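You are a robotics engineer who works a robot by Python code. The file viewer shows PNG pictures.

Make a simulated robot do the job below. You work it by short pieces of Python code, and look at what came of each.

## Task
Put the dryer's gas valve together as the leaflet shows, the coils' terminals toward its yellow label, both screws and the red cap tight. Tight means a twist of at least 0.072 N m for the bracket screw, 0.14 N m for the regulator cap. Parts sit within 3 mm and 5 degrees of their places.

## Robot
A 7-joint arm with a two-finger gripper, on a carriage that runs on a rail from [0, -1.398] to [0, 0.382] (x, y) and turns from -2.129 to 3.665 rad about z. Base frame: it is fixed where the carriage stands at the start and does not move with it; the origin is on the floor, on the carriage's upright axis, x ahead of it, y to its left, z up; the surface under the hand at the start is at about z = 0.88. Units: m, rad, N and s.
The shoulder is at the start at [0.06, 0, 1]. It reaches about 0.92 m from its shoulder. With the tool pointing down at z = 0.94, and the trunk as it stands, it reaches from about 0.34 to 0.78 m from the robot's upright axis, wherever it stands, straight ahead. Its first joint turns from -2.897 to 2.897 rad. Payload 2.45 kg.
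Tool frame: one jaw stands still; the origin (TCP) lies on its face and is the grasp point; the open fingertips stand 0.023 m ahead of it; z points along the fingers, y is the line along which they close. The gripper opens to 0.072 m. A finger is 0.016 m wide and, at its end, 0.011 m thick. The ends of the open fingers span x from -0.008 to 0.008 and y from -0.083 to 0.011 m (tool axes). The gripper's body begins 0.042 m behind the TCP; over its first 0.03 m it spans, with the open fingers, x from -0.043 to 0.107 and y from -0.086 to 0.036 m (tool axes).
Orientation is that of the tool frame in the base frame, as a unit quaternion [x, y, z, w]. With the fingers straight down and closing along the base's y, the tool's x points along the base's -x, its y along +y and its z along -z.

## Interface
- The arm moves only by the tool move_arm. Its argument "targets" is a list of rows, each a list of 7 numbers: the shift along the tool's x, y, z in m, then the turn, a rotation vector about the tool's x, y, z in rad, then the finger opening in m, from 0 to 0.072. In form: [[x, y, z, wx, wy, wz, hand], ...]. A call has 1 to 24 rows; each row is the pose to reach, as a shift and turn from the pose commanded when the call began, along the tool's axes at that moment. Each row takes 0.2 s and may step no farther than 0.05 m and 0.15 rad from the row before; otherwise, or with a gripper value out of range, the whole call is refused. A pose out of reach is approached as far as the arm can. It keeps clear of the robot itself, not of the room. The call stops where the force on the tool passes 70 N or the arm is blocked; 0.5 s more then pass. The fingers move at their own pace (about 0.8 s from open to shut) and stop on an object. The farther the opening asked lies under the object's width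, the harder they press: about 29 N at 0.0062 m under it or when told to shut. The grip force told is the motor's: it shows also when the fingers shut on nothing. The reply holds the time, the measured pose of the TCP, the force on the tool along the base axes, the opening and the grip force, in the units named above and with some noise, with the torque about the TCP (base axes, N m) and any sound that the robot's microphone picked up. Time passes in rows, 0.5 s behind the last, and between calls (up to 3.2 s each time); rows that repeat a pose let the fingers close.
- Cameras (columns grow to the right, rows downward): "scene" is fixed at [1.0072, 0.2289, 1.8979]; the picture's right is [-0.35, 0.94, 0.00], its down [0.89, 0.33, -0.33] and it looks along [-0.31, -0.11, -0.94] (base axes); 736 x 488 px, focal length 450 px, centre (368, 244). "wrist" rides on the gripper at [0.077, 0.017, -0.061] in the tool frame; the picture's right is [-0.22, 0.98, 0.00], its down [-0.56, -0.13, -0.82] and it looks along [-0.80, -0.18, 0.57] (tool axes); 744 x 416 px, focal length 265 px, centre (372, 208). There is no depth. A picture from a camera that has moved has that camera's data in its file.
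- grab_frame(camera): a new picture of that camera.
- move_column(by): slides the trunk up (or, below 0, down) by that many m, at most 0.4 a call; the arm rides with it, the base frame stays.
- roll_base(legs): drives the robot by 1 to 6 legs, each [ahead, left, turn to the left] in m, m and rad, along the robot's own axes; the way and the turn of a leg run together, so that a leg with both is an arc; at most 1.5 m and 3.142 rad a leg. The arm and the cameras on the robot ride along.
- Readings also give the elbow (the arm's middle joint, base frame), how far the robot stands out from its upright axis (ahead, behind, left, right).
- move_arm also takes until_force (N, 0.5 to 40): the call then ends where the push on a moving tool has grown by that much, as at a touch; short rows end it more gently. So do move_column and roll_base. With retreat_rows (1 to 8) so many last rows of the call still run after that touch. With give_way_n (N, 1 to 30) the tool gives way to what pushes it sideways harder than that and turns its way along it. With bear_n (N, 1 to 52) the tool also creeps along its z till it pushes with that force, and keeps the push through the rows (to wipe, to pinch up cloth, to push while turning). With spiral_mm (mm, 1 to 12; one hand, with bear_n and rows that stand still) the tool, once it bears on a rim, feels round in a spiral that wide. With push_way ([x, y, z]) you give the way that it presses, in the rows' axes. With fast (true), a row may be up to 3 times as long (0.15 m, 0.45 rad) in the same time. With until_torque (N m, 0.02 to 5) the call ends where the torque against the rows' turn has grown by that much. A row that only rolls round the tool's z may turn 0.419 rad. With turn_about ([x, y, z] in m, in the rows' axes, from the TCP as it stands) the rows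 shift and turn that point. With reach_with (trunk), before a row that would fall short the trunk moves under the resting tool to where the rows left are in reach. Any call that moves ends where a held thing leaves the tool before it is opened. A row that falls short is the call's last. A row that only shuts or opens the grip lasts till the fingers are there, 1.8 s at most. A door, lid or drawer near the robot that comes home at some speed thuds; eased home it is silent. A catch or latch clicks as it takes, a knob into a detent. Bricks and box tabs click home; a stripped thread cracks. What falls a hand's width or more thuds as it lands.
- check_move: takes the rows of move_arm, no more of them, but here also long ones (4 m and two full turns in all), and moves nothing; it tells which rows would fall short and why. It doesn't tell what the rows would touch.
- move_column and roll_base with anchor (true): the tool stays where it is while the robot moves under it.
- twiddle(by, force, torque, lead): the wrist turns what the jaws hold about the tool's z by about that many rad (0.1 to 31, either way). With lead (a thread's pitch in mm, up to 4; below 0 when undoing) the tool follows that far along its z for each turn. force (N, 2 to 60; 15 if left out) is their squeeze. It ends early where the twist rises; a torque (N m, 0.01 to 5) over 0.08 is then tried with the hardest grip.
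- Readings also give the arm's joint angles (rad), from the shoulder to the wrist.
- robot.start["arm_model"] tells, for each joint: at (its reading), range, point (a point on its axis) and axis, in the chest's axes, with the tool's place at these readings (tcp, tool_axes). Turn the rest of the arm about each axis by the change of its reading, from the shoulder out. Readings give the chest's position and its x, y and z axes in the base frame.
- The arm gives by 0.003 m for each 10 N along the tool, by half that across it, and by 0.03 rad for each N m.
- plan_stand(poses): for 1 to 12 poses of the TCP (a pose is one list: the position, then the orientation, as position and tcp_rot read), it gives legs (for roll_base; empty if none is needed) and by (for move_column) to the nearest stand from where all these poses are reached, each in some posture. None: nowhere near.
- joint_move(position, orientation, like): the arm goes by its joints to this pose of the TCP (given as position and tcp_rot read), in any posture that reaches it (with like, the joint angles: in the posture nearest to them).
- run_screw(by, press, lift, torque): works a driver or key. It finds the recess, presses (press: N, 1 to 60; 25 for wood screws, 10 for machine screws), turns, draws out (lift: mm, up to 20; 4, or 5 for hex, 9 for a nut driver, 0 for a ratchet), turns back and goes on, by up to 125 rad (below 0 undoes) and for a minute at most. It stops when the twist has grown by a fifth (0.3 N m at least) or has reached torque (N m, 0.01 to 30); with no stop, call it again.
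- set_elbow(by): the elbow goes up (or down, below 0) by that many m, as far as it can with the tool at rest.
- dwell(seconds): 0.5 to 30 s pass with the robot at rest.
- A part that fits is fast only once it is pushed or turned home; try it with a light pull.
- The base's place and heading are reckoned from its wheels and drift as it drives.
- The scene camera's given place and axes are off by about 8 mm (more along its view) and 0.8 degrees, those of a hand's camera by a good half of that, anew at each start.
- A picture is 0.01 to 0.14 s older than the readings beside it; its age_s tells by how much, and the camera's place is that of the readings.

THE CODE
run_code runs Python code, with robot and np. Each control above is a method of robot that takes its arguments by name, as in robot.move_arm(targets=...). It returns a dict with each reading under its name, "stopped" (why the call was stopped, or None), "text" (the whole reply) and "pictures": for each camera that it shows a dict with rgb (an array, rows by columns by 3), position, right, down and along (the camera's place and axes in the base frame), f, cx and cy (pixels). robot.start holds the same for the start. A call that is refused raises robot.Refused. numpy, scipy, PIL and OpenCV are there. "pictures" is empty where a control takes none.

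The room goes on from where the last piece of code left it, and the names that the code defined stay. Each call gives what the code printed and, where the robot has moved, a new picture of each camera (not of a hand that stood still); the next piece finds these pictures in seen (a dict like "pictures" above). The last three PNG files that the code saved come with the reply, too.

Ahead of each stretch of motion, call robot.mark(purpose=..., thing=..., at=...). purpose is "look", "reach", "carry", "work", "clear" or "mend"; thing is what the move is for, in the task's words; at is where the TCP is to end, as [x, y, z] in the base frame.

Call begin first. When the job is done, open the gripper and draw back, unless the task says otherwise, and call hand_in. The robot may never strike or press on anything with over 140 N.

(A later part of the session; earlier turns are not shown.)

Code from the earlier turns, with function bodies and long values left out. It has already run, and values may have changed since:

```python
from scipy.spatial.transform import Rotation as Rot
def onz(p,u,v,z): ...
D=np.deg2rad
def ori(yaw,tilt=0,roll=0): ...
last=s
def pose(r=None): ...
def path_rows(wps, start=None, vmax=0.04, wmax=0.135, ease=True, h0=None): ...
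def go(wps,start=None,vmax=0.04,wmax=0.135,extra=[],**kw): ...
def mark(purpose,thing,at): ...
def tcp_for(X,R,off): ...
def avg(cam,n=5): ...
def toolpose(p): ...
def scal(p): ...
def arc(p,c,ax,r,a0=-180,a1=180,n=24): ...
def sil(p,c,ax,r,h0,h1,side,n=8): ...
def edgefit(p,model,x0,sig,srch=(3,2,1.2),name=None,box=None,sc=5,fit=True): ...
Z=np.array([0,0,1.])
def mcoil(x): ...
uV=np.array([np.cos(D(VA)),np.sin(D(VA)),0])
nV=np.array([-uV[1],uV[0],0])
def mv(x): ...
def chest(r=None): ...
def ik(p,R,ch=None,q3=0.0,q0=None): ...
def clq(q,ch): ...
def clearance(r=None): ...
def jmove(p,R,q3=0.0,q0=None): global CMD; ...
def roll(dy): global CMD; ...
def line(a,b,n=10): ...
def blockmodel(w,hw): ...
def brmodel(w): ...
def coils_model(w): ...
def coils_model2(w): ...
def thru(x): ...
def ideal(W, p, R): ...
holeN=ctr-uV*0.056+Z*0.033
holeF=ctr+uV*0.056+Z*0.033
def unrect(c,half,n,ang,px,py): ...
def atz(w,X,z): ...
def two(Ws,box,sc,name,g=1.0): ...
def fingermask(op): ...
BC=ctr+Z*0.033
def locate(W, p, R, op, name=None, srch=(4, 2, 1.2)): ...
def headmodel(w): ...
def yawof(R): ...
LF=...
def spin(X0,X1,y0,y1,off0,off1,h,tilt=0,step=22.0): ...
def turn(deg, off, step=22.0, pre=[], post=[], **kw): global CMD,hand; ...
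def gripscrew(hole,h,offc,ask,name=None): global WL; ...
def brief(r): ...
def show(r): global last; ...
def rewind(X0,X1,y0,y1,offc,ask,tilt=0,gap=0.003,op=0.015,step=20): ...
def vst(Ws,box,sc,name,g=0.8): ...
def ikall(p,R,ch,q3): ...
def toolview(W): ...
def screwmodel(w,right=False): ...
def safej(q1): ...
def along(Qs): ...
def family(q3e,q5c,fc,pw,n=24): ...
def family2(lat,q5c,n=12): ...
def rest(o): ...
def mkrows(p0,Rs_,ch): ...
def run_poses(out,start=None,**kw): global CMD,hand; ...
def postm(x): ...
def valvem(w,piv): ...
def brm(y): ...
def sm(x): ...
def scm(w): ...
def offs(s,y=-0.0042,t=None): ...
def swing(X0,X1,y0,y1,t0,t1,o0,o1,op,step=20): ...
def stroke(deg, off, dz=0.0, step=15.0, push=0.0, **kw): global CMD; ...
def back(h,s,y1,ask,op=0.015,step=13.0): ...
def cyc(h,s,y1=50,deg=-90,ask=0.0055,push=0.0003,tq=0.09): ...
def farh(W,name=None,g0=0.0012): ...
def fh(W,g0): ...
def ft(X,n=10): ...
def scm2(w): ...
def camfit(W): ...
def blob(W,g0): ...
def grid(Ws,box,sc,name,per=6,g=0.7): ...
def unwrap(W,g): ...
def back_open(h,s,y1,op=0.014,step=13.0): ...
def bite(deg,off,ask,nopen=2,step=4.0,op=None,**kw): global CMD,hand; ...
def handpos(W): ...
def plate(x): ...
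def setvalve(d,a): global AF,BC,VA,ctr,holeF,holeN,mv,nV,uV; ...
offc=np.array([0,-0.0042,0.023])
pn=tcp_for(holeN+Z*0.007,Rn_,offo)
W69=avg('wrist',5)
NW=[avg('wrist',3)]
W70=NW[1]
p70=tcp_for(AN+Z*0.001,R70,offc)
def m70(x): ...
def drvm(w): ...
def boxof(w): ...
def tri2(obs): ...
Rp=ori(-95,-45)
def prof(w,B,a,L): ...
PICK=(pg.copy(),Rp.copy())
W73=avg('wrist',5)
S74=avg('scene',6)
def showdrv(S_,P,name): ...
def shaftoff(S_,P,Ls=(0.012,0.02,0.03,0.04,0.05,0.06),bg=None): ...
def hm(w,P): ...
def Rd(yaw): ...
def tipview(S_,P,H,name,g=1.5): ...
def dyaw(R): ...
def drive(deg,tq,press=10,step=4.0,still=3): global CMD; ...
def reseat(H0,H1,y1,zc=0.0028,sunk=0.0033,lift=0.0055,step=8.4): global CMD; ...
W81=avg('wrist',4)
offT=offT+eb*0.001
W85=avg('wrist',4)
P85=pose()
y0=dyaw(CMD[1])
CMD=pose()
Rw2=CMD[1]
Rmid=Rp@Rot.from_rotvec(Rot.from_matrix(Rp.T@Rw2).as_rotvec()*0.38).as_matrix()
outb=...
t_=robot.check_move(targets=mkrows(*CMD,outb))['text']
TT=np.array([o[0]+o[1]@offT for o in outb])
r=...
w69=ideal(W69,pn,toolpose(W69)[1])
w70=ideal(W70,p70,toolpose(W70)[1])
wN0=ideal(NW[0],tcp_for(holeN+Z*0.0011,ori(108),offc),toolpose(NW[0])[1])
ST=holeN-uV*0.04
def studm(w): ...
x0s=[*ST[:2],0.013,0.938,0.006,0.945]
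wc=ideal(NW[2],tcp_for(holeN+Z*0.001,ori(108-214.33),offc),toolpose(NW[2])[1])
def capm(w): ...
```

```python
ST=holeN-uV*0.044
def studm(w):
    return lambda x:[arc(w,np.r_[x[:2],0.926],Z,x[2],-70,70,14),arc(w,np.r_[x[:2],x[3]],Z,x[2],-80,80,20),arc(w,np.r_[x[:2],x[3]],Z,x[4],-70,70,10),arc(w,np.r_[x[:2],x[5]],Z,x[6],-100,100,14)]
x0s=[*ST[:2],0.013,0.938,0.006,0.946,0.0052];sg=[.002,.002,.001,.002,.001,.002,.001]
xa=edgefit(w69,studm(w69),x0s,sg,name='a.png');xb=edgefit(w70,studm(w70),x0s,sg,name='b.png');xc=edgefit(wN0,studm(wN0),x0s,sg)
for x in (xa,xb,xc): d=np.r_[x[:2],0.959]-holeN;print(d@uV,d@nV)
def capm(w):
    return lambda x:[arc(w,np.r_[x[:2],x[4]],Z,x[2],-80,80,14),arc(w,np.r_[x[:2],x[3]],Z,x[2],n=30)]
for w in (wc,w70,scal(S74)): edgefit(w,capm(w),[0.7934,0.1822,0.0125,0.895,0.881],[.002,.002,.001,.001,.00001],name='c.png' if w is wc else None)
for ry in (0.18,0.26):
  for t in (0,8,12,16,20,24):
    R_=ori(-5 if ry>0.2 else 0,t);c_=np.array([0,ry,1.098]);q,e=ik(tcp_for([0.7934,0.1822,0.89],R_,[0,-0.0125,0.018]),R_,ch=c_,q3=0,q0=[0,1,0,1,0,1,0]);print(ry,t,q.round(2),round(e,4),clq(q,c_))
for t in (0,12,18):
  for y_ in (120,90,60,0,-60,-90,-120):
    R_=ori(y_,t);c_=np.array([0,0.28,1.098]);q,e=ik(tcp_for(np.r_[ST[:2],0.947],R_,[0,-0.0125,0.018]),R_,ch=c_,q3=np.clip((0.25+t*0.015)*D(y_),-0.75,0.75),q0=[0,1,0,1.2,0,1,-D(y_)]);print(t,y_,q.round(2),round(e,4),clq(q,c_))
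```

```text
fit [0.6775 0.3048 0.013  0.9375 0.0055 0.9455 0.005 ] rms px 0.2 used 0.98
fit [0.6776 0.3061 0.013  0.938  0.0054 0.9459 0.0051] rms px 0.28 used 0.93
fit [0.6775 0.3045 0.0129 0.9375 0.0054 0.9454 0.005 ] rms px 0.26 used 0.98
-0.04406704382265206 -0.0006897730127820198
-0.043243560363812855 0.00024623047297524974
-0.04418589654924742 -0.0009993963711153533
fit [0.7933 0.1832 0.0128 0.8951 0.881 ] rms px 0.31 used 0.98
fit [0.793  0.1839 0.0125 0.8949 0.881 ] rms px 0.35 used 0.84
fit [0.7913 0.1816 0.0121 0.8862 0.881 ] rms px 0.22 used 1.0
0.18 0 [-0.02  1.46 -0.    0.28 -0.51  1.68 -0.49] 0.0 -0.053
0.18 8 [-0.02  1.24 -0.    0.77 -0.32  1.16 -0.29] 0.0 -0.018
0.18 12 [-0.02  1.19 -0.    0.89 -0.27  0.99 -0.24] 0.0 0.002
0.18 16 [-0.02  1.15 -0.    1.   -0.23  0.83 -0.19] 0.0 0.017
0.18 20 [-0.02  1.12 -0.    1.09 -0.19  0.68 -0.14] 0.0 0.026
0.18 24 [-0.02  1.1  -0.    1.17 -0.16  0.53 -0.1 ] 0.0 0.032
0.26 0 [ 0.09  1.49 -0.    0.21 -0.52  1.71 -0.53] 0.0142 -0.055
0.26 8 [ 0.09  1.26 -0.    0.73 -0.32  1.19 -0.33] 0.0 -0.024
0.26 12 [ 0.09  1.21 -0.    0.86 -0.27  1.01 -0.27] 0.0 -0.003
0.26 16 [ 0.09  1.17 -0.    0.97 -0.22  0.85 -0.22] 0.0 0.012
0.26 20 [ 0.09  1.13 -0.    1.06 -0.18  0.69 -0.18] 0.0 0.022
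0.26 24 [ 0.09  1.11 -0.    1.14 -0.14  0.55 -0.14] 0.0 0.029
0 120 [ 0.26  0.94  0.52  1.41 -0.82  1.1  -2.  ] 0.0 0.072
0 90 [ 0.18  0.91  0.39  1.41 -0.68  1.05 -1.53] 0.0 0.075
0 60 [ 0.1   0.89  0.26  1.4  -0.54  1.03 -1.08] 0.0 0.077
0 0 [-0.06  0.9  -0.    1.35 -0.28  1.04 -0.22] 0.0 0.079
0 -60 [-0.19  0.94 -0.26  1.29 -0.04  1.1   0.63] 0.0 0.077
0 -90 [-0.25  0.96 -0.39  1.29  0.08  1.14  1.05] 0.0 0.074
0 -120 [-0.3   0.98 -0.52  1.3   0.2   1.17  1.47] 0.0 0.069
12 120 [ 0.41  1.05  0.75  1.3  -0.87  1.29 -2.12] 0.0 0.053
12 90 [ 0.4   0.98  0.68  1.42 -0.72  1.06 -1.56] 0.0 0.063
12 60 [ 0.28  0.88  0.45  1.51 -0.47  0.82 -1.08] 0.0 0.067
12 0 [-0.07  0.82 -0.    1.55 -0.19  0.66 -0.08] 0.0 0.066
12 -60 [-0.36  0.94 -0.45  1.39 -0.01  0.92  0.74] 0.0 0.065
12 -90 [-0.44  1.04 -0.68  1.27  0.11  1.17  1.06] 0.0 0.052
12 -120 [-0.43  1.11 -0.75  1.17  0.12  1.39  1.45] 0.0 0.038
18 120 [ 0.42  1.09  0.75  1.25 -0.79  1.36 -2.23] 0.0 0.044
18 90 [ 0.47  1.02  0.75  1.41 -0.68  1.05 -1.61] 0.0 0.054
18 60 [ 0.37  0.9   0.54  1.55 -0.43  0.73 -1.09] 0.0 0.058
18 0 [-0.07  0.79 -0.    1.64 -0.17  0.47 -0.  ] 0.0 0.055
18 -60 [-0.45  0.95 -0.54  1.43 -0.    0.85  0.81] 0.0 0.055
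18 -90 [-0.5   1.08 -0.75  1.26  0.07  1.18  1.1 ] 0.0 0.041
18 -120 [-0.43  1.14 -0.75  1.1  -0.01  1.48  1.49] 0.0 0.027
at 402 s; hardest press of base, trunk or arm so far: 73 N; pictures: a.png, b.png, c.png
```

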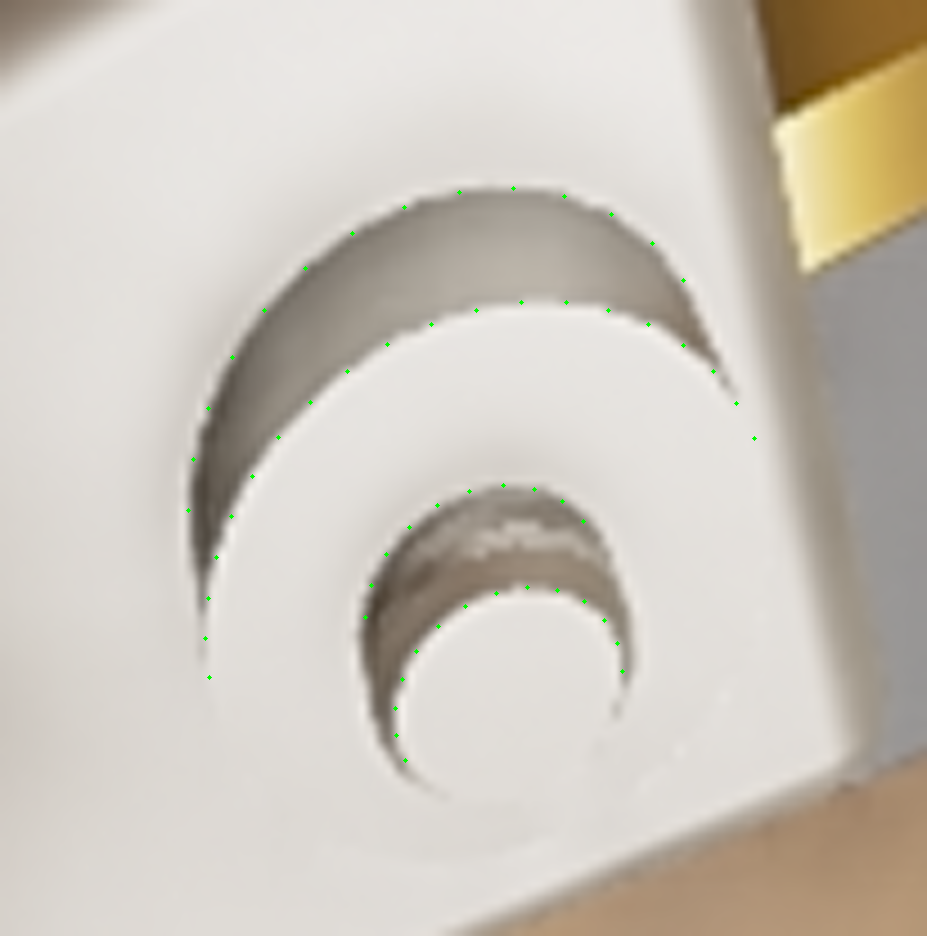

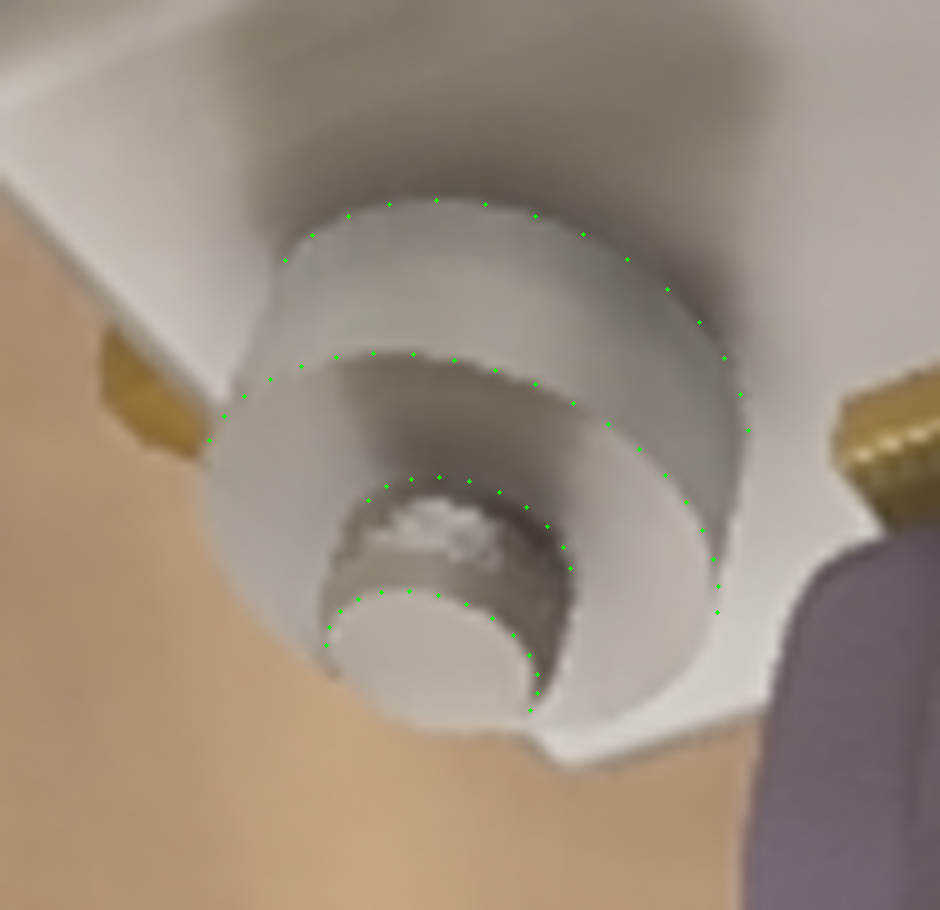

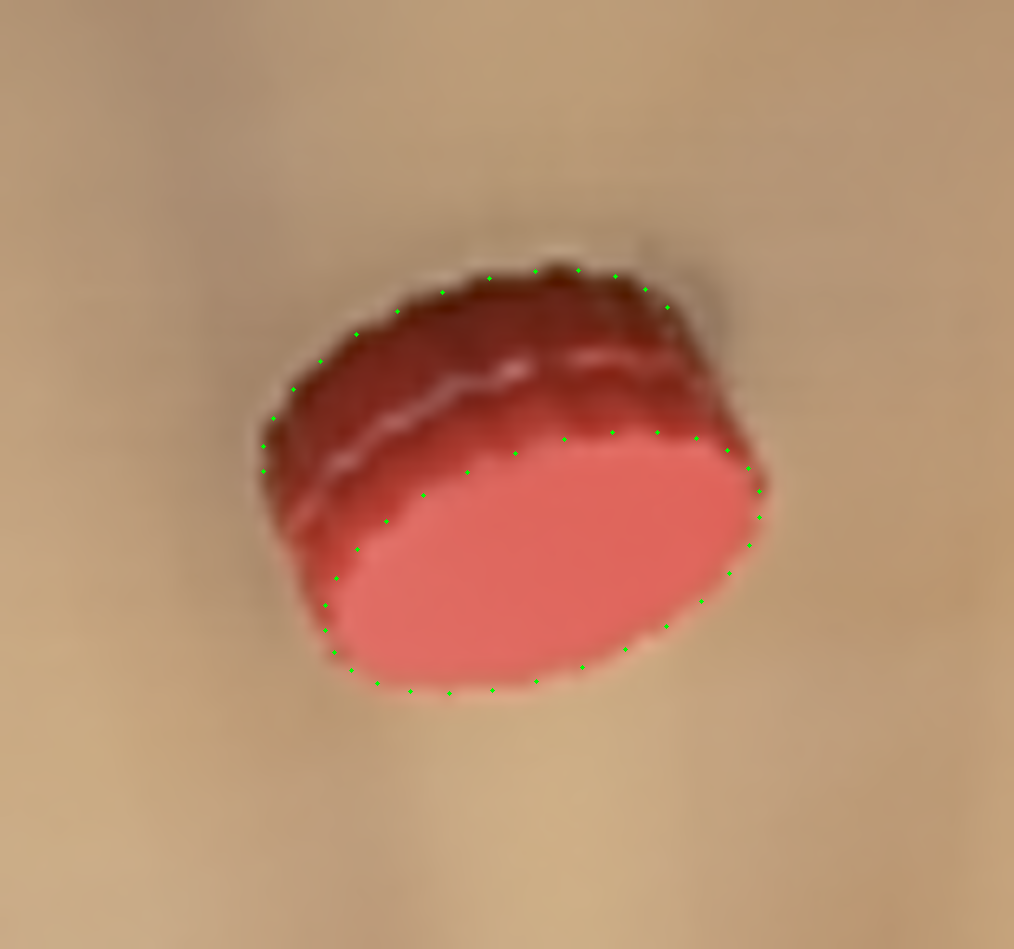

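```python
r=run_poses([(PICK[0]+Z*z,Rp,0.0) for z in (0.008,0.005,0.003,0.001,-0.0005,-0.002)],start=CMD,until_force=4)
CMD=(pose()[0],Rp) if r['stopped'] else CMD
CAP=np.array([0.7932,0.1835,0.881]);ST=np.r_[(holeN-uV*0.0439)[:2],0.938]
TC_=21.0;Rc_=ori(-5,TC_);offK=offs(0.005,-0.0127,TC_)
pk=tcp_for(CAP+Z*0.0025,Rc_,offK);ppre=tcp_for(CAP+Z*0.035,Rc_,offK-[0,0.006,0])
dy=0.24-chest()[1];pA=ppre+[-0.01,-dy,0.05]
print('model clearance on the way',[clq(ik(pA,Rc_,q3=q3,q0=[0,1,0,1,0,1,0])[0],chest()+[0,dy,0]) for q3 in (0,0.3,0.6)])
mark('clear','screwdriver',CMD[0]+Z*0.05)
out=[(CMD[0],Rp,0.044)]+path_rows([(CMD[0]+Rp[:,1]*0.005+Z*0.012,Rp,0.044),(CMD[0]+Rp[:,1]*0.008+Z*0.06,Rp,0.044),(pA,Rc_,0.038)],CMD,0.03,0.14)
r=run_poses(out,start=CMD)
print(last['joint angles'],clq(last['joint angles'],chest()+[0,dy,0]))
for o in out[::3]: print(o[0].round(3),(o[0]+o[1]@[0.107,0.017,-0.042]).round(3),(o[0]+o[1]@[-0.043,-0.086,-0.042]).round(3))
```

```text
p [0.6438, -0.2084, 0.9084] F [0.5, 0.0, 0.7] M [-0.05, -0.04, -0.03] g 0.0323 29.1 q3 -0.159 q7 0.241 cl 0.211 ["stopped in row 6: the force on the tool changed by as much as was asked; the commanded pose now lies on the row's line, as far along as the tool got"]
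STOPPED
model clearance on the way [0.076, 0.072, 0.058]
  p [0.7791, -0.0888, 0.9913] F [0.3, 0.3, -0.2] M [0.0, 0.01, -0.01] g 0.0383 0.0 q3 -0.155 q7 -0.281 cl 0.126 []
[-0.024, 0.979, -0.155, 1.136, -0.017, 0.78, -0.281] 0.076
[ 0.644 -0.208  0.908] [ 0.665 -0.164  1.014] [ 0.553 -0.261  0.908]
[ 0.656 -0.205  0.969] [ 0.672 -0.157  1.074] [ 0.567 -0.262  0.968]
[ 0.683 -0.179  0.974] [ 0.664 -0.111  1.066] [ 0.616 -0.259  0.973]
[ 0.711 -0.153  0.979] [ 0.656 -0.079  1.048] [ 0.669 -0.249  0.987]
[ 0.738 -0.127  0.983] [ 0.652 -0.062  1.026] [ 0.723 -0.228  1.007]
[ 0.766 -0.101  0.988] [ 0.658 -0.059  1.002] [ 0.774 -0.196  1.032]
at 408 s; hardest press of base, trunk or arm so far: 73 N; pictures: scene, wrist
```

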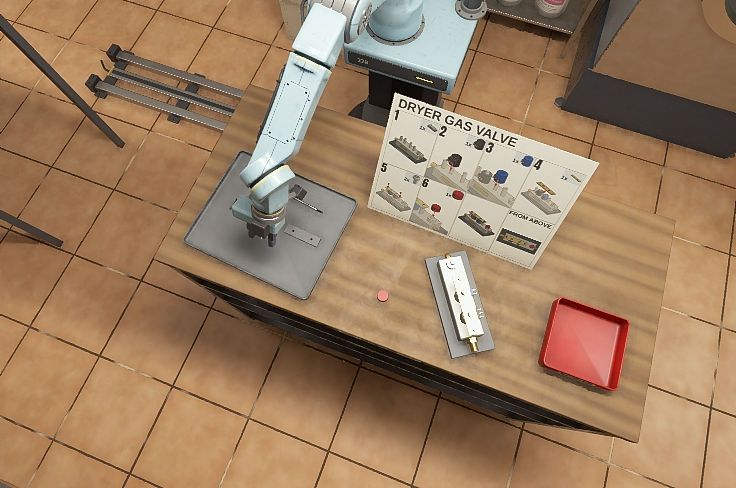

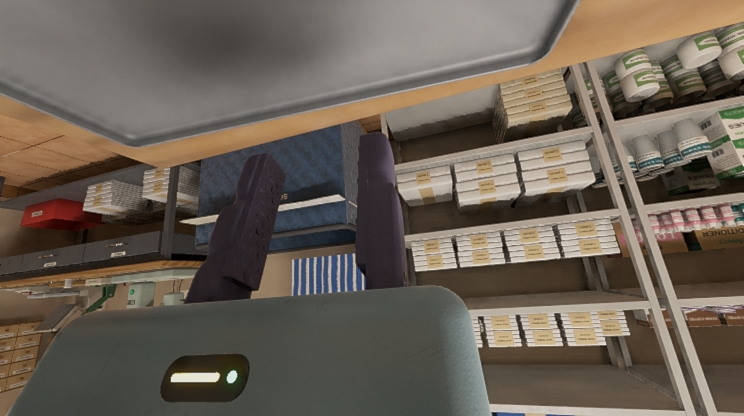

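```python
mark('reach','red cap',pk)
r=roll(dy);P=pose();CMD=(np.array([(CMD[0][0]+P[0][0])/2,P[0][1],(CMD[0][2]+P[0][2])/2]),CMD[1])
r=go([(ppre,Rc_,0.038)],start=CMD,vmax=0.022)
W87=avg('wrist',5);P=pose();P87=((P[0]+CMD[0])/2,P[1]);print(P[0]-CMD[0],Rot.from_matrix(P[1]@CMD[1].T).as_rotvec())
w=ideal(W87,*P87)
x=edgefit(w,capm(w),[*CAP[:2],0.0127,0.895,0.881],[.003,.003,.0001,.0003,.0003],srch=(6,3,1.5),name='a.png')
q,e=ik(pk,Rc_,q3=last['joint angles'][2]);print(clq(q,chest()))
```

```text
p [0.779, 0.207, 0.9909] F [-0.4, 0.3, 0.2] M [0.03, 0.02, -0.01] g 0.0383 0.0 q3 -0.159 q7 -0.278 cl 0.078 []
[0.7791 0.2026 0.9903] [0.0001 0.2417 1.0992] 0.078
  p [0.7881, 0.2024, 0.9419] F [-0.6, -0.8, -0.1] M [-0.04, -0.01, -0.01] g 0.0383 0.1 q3 -0.143 q7 -0.267 cl 0.044 []
[-0.001  -0.0002  0.0016] [0.0009 0.0023 0.0061]
fit [0.7926 0.1813 0.0123 0.8953 0.88  ] rms px 0.43 used 0.95
0.025
at 412 s; hardest press of base, trunk or arm so far: 73 N; pictures: scene, wrist, a.png
```

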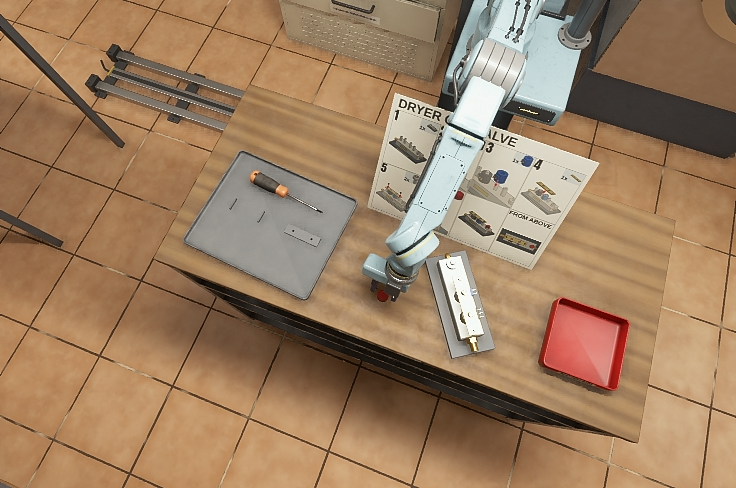

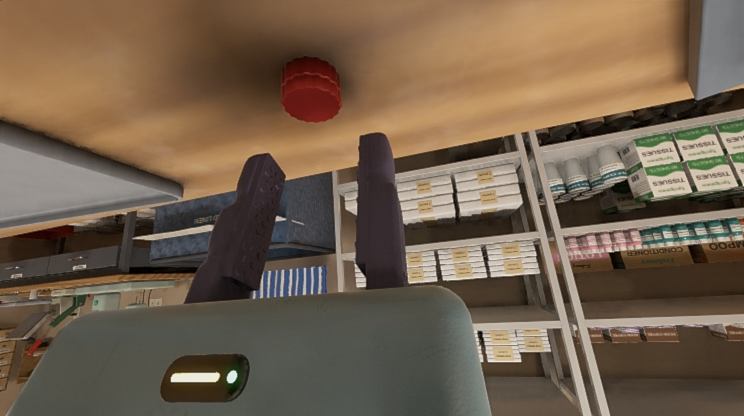

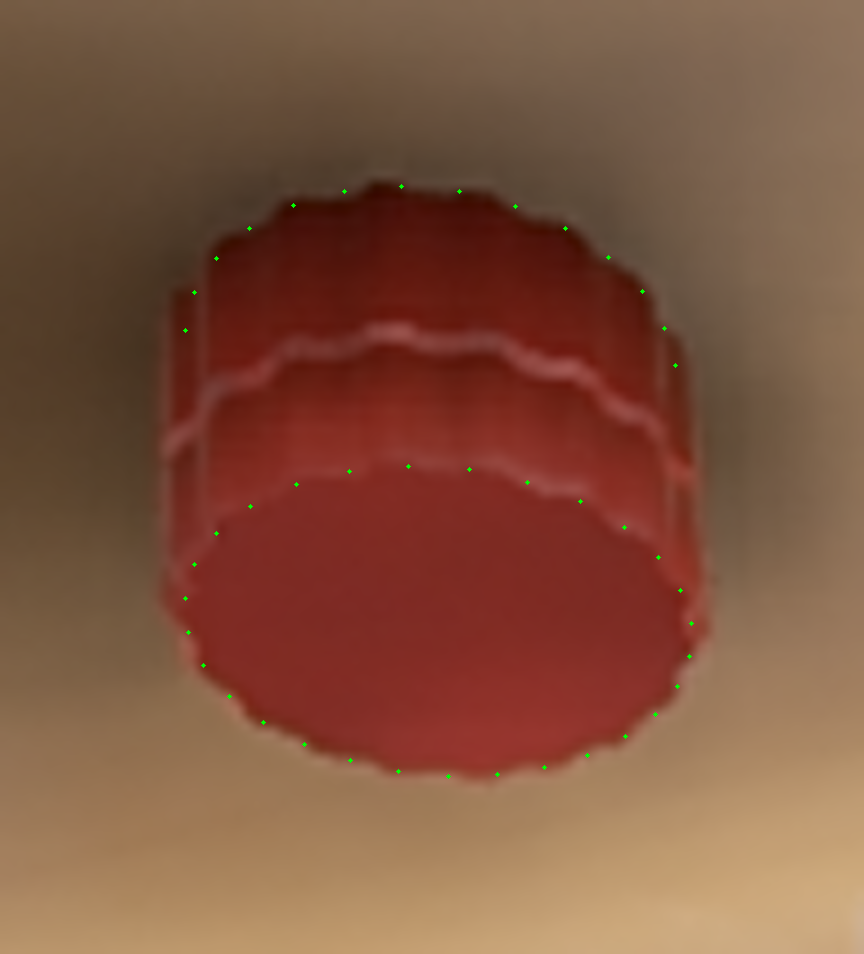

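```python
CAP=np.array([0.7926,0.1813,0.8805]);CMD=P87
offK=offs(0.005,-0.0132,TC_);pk=tcp_for(CAP+Z*0.003,Rc_,offK)
r=go([(tcp_for(CAP+Z*0.007,Rc_,offK-[0,0.003,0]),Rc_,0.036),(pk,Rc_,0.033)],start=CMD,vmax=0.012,extra=[0.0])
W88=avg('wrist',5);P88=pose()
assert 0.023<r['grip_width']<0.028 and not r['stopped']
offB=offs(0.005,-r['grip_width']/2,TC_)+Rc_.T@(-Z*0.003)   # cap's bottom centre in the tool
Rs_=ori(-34,TC_);ps=tcp_for(ST+Z*0.015,Rs_,offB)
mark('carry','red cap',ps)
outk=path_rows([(CMD[0]+[-0.004,0,0.035],Rc_,0.0),(tcp_for([0.725,0.245,0.972],ori(-24,TC_),offB),ori(-24,TC_),0.0),(ps+[0.003,-0.005,0.016],Rs_,0.0),(ps,Rs_,0.0)],CMD,0.028,0.12)
def camclear(p,R):
    C=np.array([p+R@[a,b,c] for a in (0.107,0.08) for b in (-0.005,0.036) for c in (-0.042,-0.075)]+[p+R@[a,b,-0.042] for a in (-0.043,0.043) for b in (-0.086,0.036)])
    return round(float(((C[:,0]-(0.609-(C[:,2]-0.88)/0.268*0.149))*0.874).min()),3)
print([camclear(o[0],o[1]) for o in outk])
if min(camclear(o[0],o[1]) for o in outk)>0.015:
    r=run_poses(outk,start=CMD)
    W89=avg('wrist',6);P89=pose();print(P89[0]-CMD[0])
    two([W88,W89],(250,40,430,220),4,'a.png',0.75)
```

```text
p [0.7882, 0.1949, 0.9078] F [-0.1, -0.7, 0.3] M [-0.02, 0.0, -0.04] g 0.0258 28.8 q3 -0.134 q7 -0.258 cl 0.025 []
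[0.075, 0.083, 0.078, 0.073, 0.069, 0.066, 0.055, 0.044, 0.032, 0.025]
  p [0.6788, 0.3188, 0.9806] F [-0.7, 0.0, 0.9] M [0.04, 0.01, 0.02] g 0.0258 29.7 q3 -0.513 q7 0.457 cl 0.053 []
[-0.0008 -0.0006  0.0003]
at 416 s; hardest press of base, trunk or arm so far: 73 N; pictures: scene, wrist, a.png
```

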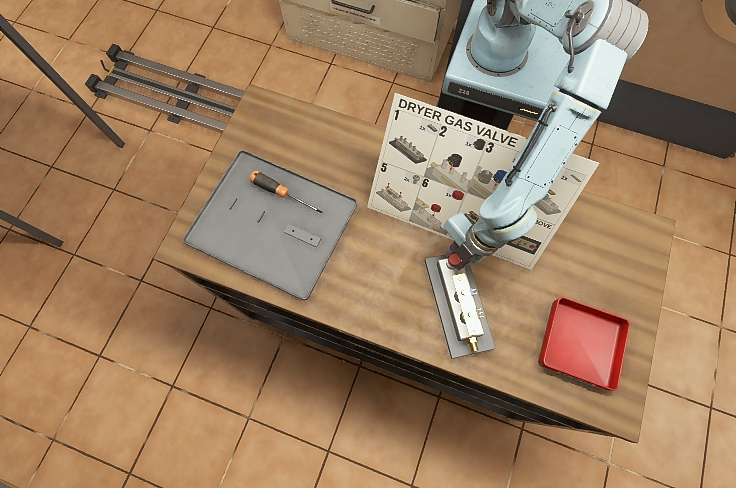

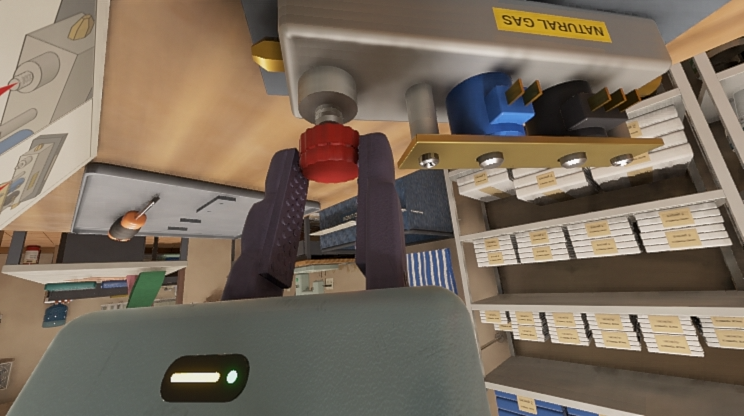

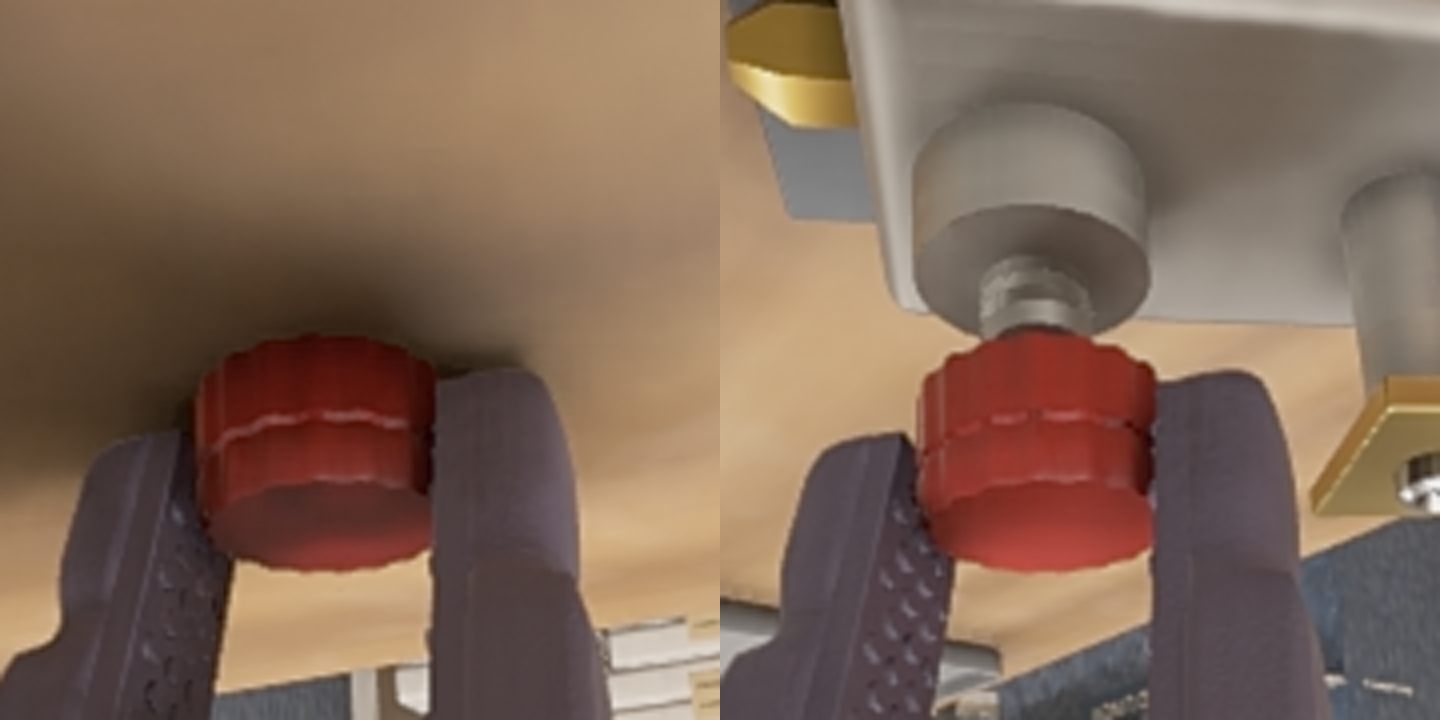

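```python
R89=P89[1];w=ideal(W89,CMD[0],R89)
def vm89(x):
    Rm=Rot.from_rotvec(x[3:6]).as_matrix();L=[]
    for s_ in (1,-1):
        c=BC+s_*uV*0.024+Z*0.005;L+=[arc(w,c,Z,0.0039,100,260,8),arc(w,c-Z*0.0016,Z,0.0055,-80,80,10)]
    L+=[arc(w,holeN+Z*0.0002,Z,0.00445,-60,60,8),arc(w,holeN-Z*0.033,Z,0.0064,-70,70,8),sil(w,holeN-Z*0.033,Z,0.0064,0.002,0.02,1),sil(w,holeN-Z*0.033,Z,0.0064,0.002,0.02,-1)]
    c=ST+np.r_[x[6:8],0]
    L+=[arc(w,c-Z*0.012,Z,0.013,-80,80,16),arc(w,c,Z,0.013,-140,140,36),sil(w,c,Z,0.013,-0.01,-0.002,1),sil(w,c,Z,0.013,-0.01,-0.002,-1),arc(w,c,Z,0.0058,-70,70,10),arc(w,c+Z*0.008,Z,0.0052,-40,40,6)]
    return [(l-ST)@Rm.T+ST+x[:3] for l in L]
xv=edgefit(w,vm89,np.zeros(8),[.002,.002,.0015,.002,.002,.006,.0003,.0003],srch=(4,2,1.2),name='a.png')
B0=CMD[0]+R89@offB
def cm89(x):
    c=B0+x[:3];a=np.array([x[3],x[4],1.0]);a/=np.linalg.norm(a)
    return [arc(w,c,a,0.0127,-70,60,24),arc(w,c+a*x[5],a,0.0122,-150,150,50)[8:],sil(w,c,a,0.013,0.001,0.012,1,8),sil(w,c,a,0.013,0.001,0.012,-1,8)]
xk=edgefit(w,cm89,[0,0,0,0,0,0.0153],[.001,.001,.0007,.003,.003,.0002],name='b.png')
print('stud - cap',(ST+xv[:3]+np.r_[xv[6:8],0]-B0-xk[:3])*1000)
```

```text
fit [ 0.0001 -0.0003  0.0005  0.0067 -0.0002  0.006  -0.0001  0.0003] rms px 0.41 used 0.95
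fit [-0.0002 -0.     -0.0001  0.003   0.0006  0.0149] rms px 0.39 used 0.73
stud - cap [  0.0883  -0.1271 -14.2788]
at 416 s; hardest press of base, trunk or arm so far: 73 N; pictures: a.png, b.png
```

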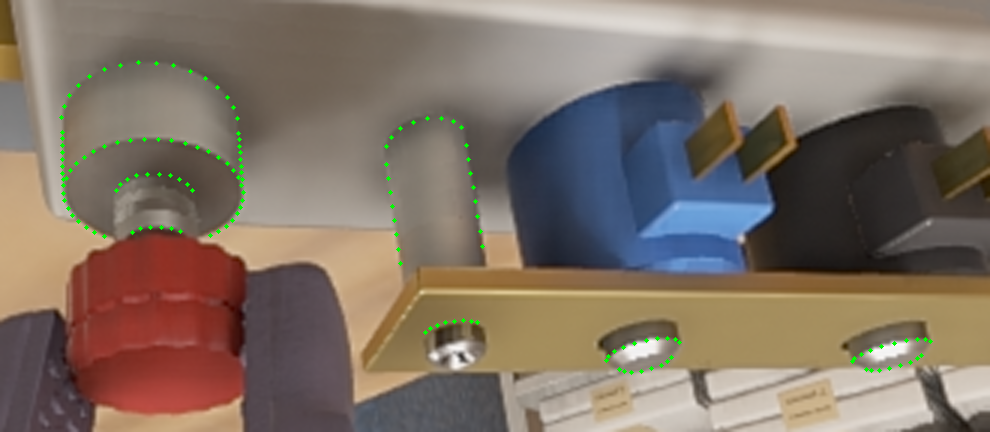

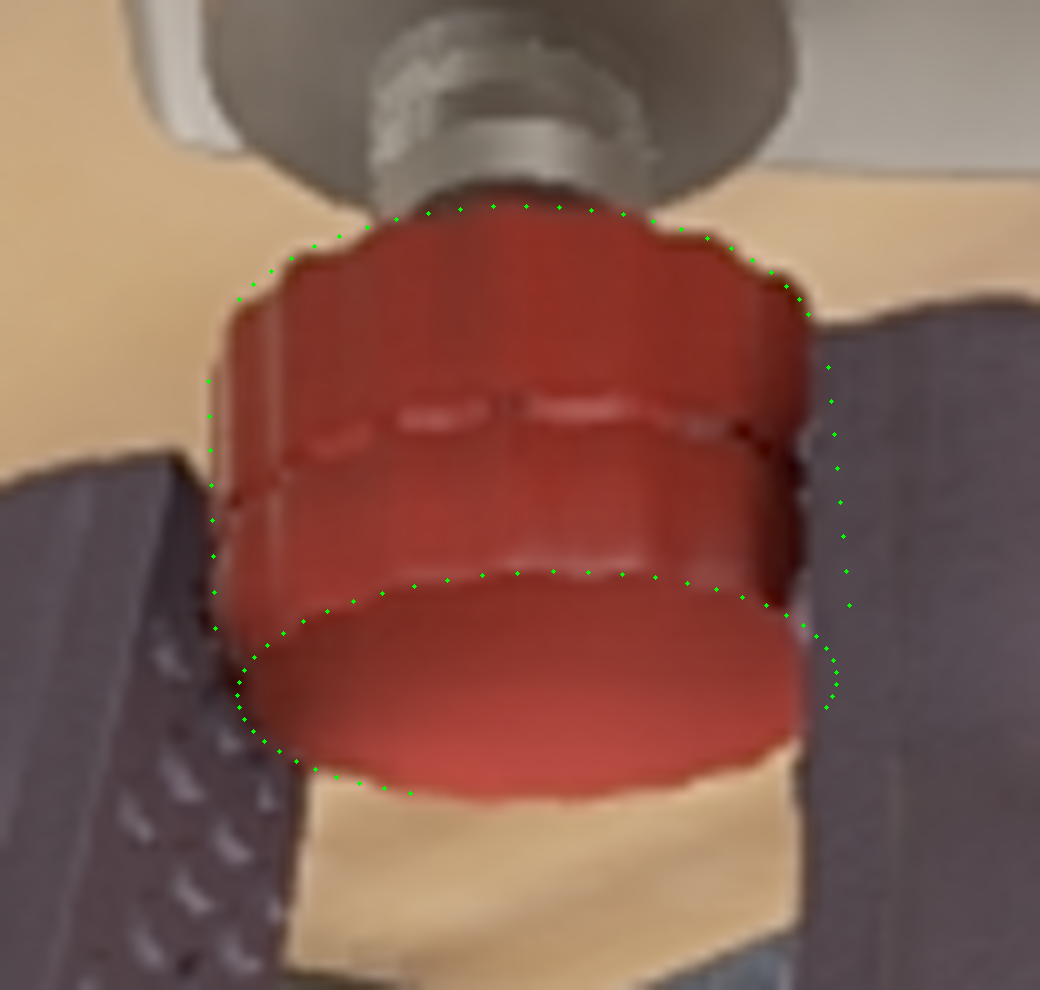

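```python
AS=ST+[0.0001,-0.0001,0.0007]
r=run_poses([(tcp_for(AS+Z*z,Rs_,offB),Rs_,0.0) for z in np.arange(0.0115,-0.0041,-0.0017)],start=CMD,until_force=4)
W90=avg('wrist',6);P90=pose();print(P90[0]+P90[1]@offB-AS)
w=ideal(W90,*P90)
def vm90(x):
    L=vm89(x);return L[:9]+L[10:12]
xv=edgefit(w,vm90,np.zeros(8),[.002,.002,.0015,.002,.002,.006,.0003,.0003],srch=(4,2,1.2),name='a.png')
print('cap bottom over boss',(P90[0]+P90[1]@offB+xk[:3]-ST-xv[:3])*1000)
two([W89,W90],(250,40,430,220),4,'b.png',0.75)
for y_,q3 in ((-70,-0.8),(-70,-1.0),(-85,-0.95),(-85,-1.15)):
    R_=ori(y_,TC_);q,e=ik(tcp_for(AS+Z*0.003,R_,offB),R_,q3=q3);print(y_,q.round(2),round(e,4),clq(q,chest()))
```

```text
p [0.6783, 0.3199, 0.9698] F [-0.2, -0.9, 0.5] M [-0.06, 0.02, 0.01] g 0.0258 29.4 q3 -0.51 q7 0.463 cl 0.048 ["stopped in row 6: the force on the tool changed by as much as was asked; the commanded pose now lies on the row's line, as far along as the tool got"]
STOPPED
[-0.0014  0.0006  0.0038]
fit [-0.0014  0.0007 -0.0002  0.0009  0.004  -0.0012  0.0004  0.0002] rms px 0.42 used 0.94
cap bottom over boss [-0.1293 -0.2318  4.5633]
-70 [-0.63  1.07 -0.8   1.34  0.14  1.02  0.87] 0.0 0.036
-70 [-0.71  1.15 -1.    1.34  0.36  1.11  0.7 ] 0.0 0.017
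-85 [-0.65  1.16 -0.95  1.24  0.21  1.25  0.97] 0.0 0.018
-85 [-0.71  1.26 -1.15  1.24  0.39  1.35  0.82] 0.0 -0.007
at 418 s; hardest press of base, trunk or arm so far: 73 N; pictures: scene, wrist, a.png, b.png
```

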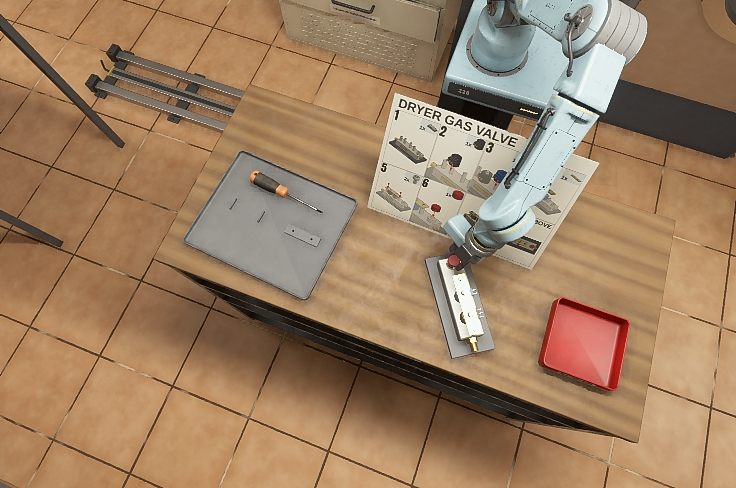

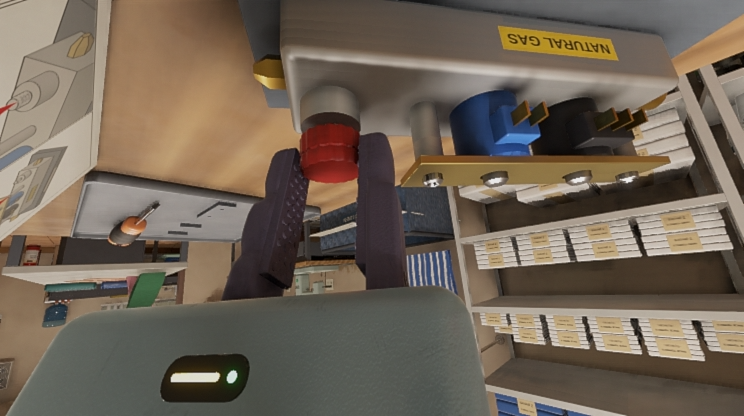

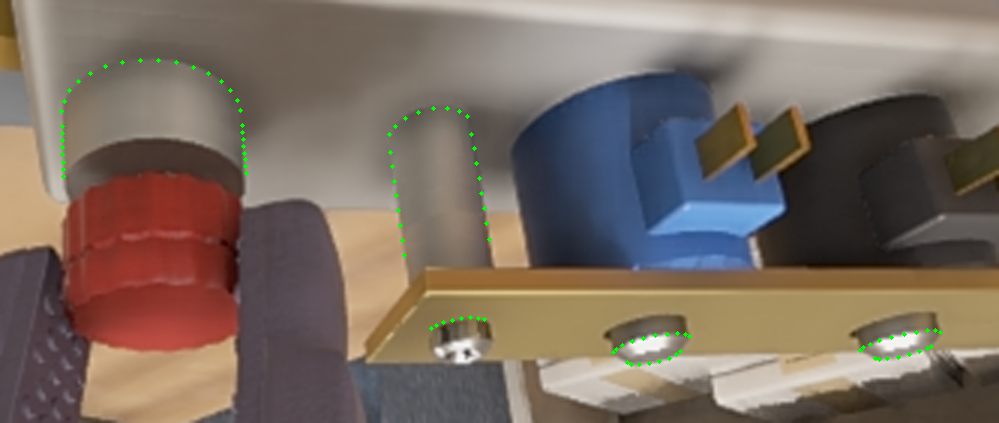

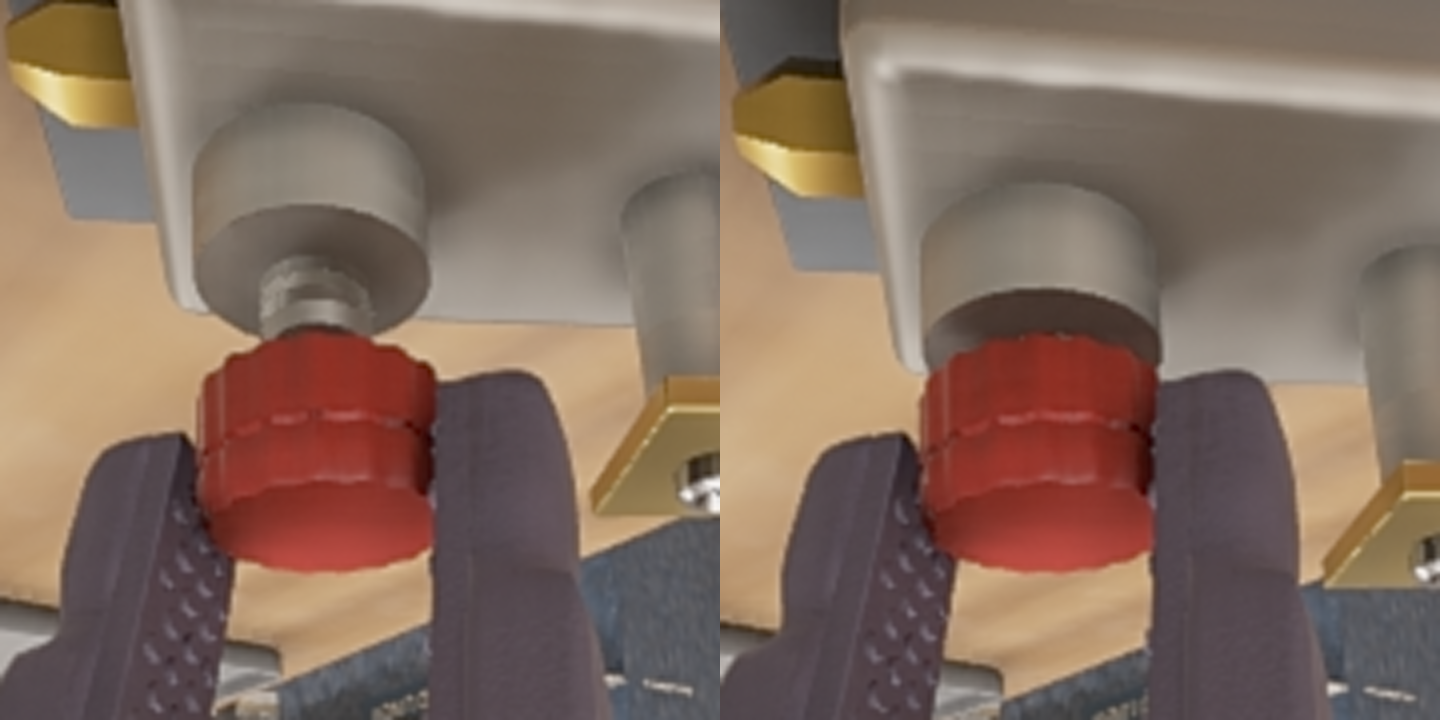

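```python
offV=np.array([0,-0.0129,0.023]);offVo=np.array([0,-0.016,0.023])
print([(y_,camclear(tcp_for(AS+Z*0.003,ori(y_),offVo),ori(y_))) for y_ in range(-110,121,15)])
print(LF.min(0),LF.max(0))
# the leaflet's plane as seen: its lower and side edges in two hand pictures
def lfm(x):
    a=np.array([x[0],x[2],0.881]);b=np.array([x[1],x[3],0.881]);d=(b-a)/np.linalg.norm(b-a);up=np.cross(Z,d)*np.sin(x[4])+Z*np.cos(x[4])
    return a,b,up
for w_,u in ((w69,(442,215)),(w70,(238,250)),(ideal(W89,*P89),(90,163))): print(onz(w_,*u,0.881))
A_,e=tri2([(w70,(238,250)),(scal(S74),(368,207.5))]);print(A_,e)
A_,e=tri2([(w69,(442,215)),(scal(S74),(531,269.5))]);print(A_,e)
```

```text
[(-110, 0.051), (-95, 0.057), (-80, 0.054), (-65, 0.05), (-50, 0.05), (-35, 0.05), (-20, 0.037), (-5, 0.029), (10, 0.021), (25, 0.017), (40, 0.02), (55, 0.03), (70, 0.047), (85, 0.068), (100, 0.07), (115, 0.064)]
[0.4471 0.0703 0.885 ] [0.6093 0.4921 1.148 ]
[0.6056 0.4976 0.881 ]
[0.5861 0.0391 0.881 ]
[0.5907 0.034  0.881 ]
[0.5984 0.0726 0.8953] [np.float64(1.4), np.float64(1.4)]
[0.6102 0.4868 0.8883] [np.float64(0.1), np.float64(0.1)]
at 418 s; hardest press of base, trunk or arm so far: 73 N; pictures: none, as the robot has not moved
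```

```python
CMD=(tcp_for(AS+Z*0.0038,Rs_,offB),Rs_)
mark('work','red cap',CMD[0])
r=stroke(-30,offB,dz=0.0002,push=0.0008,step=7.5,until_torque=0.15)
assert not r['stopped'] and clearance()>0.02
y0=yawof(CMD[1]);X0=AS+Z*0.0065;o0=offs(0.005,-0.016,TC_);op=0.032
out=[(CMD[0],CMD[1],op),(tcp_for(X0,ori(y0,TC_),o0),ori(y0,TC_),op)]
for y_,t in ((-54,13),(-39,5),(-21,0)):
    f=1-t/TC_;R_=ori(y_,t);out.append((tcp_for(X0,R_,o0+(offVo-o0)*f),R_,op))
X1=AS+Z*0.0055
out+=swing(X0,X1,-21,118,0,0,offVo,offVo,op,18)+[(tcp_for(X1,ori(118),offV),ori(118),op)]
print([camclear(o[0],o[1]) for o in out])
assert min(camclear(o[0],o[1]) for o in out)>0.015
r=run_poses(out,start=CMD,fast=True)
W91=avg('wrist',5);P91=pose();print(P91[0]-CMD[0])
w=ideal(W91,CMD[0],P91[1])
edgefit(w,lambda x:[arc(w,AS+Z*0.0036,Z,0.0127,-80,80,14),arc(w,AS+Z*0.0186,Z,0.0122,n=24),arc(w,AS-Z*0.012,Z,0.013,-80,80,14)],[0],None,name='a.png',fit=False)
```

```text
p [0.686, 0.3171, 0.9706] F [1.0, -1.2, 1.8] M [-0.05, 0.06, 0.04] g 0.0258 29.1 q3 -0.73 q7 0.836 cl 0.043 []
[0.034, 0.036, 0.041, 0.049, 0.039, 0.03, 0.021, 0.019, 0.027, 0.043, 0.066, 0.071, 0.065, 0.067]
  p [0.6656, 0.2997, 0.9691] F [-4.0, -0.4, 0.6] M [-0.01, 0.05, -0.04] g 0.0314 0.1 q3 0.323 q7 -2.025 cl 0.079 []
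[-0.0003  0.0004  0.0019]
at 422 s; hardest press of base, trunk or arm so far: 73 N; pictures: scene, wrist, a.png
```

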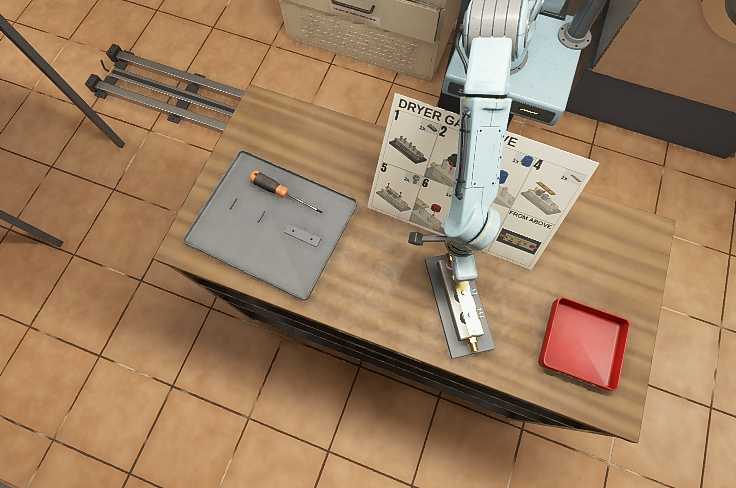

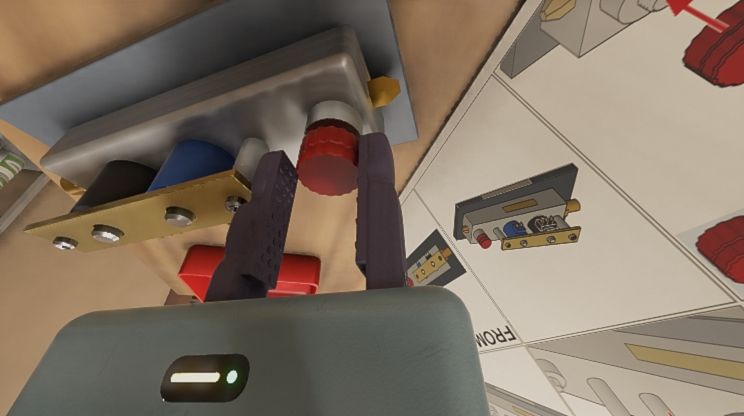

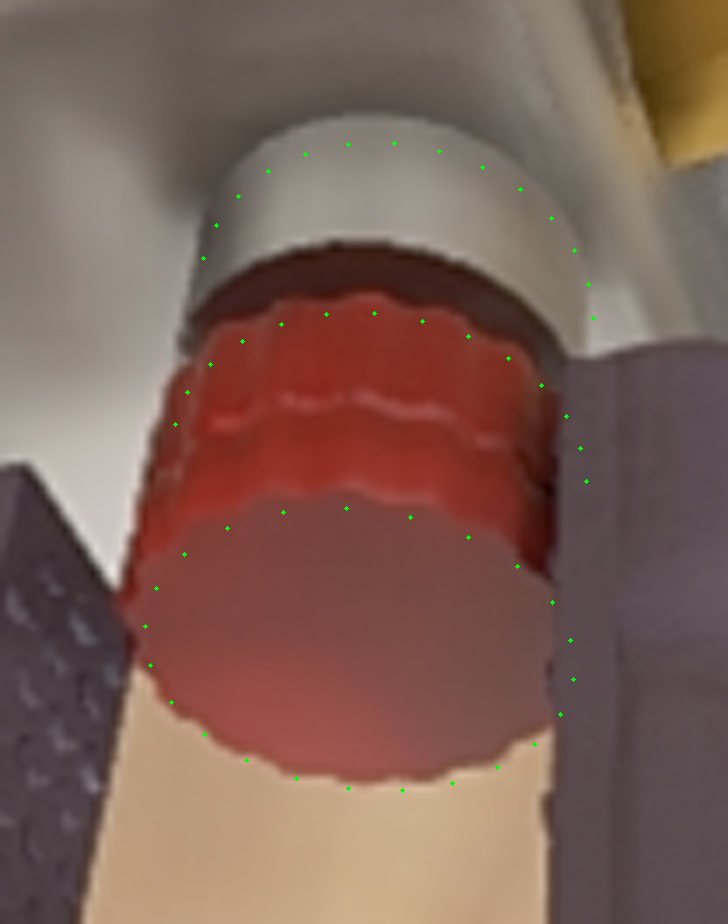

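```python
def capfit(W,p_,g0,name=None):
    R_=toolpose(W)[1];w=ideal(W,p_,R_)
    def m(x):
        Rm=Rot.from_rotvec(x[3:6]).as_matrix();L=[]
        for s_ in (1,-1):
            c=BC+s_*uV*0.024+Z*0.005;L+=[arc(w,c,Z,0.0039,n=14),arc(w,c-Z*0.0016,Z,0.0055,-80,80,10)]
        L+=[arc(w,holeN-Z*0.033,Z,0.0064,-70,70,8),arc(w,ST-Z*0.012,Z,0.013,-80,80,16),arc(w,ST,Z,0.013,-60,60,16)]
        L+=[arc(w,ST+Z*x[6],Z,0.0127,-60,50,20),arc(w,ST+Z*(x[6]+0.0149),Z,0.0124,-50,50,16),arc(w,ST+Z*(x[6]+0.0149),Z,0.0124,130,230,16)]
        return [(l-ST)@Rm.T+ST+x[:3] for l in L]
    x=edgefit(w,m,[0,0,0,0,0,0,g0],[.002,.002,.0015,.002,.002,.006,.002],srch=(4,2,1.2),name=name)
    return x
x91=capfit(W91,P91[0],0.0043,'a.png');act=P91[0]-x91[:3];print(act,act-CMD[0],P91[1].T@(ST+Z*0.0055-act))
```

```text
fit [ 0.0003 -0.0006  0.0016 -0.0017  0.0188  0.0025  0.0046] rms px 0.46 used 0.82
[0.6653 0.3003 0.9675] [-0.0006  0.001   0.0003] [ 0.0011 -0.013   0.0239]
at 422 s; hardest press of base, trunk or arm so far: 73 N; pictures: a.png
```

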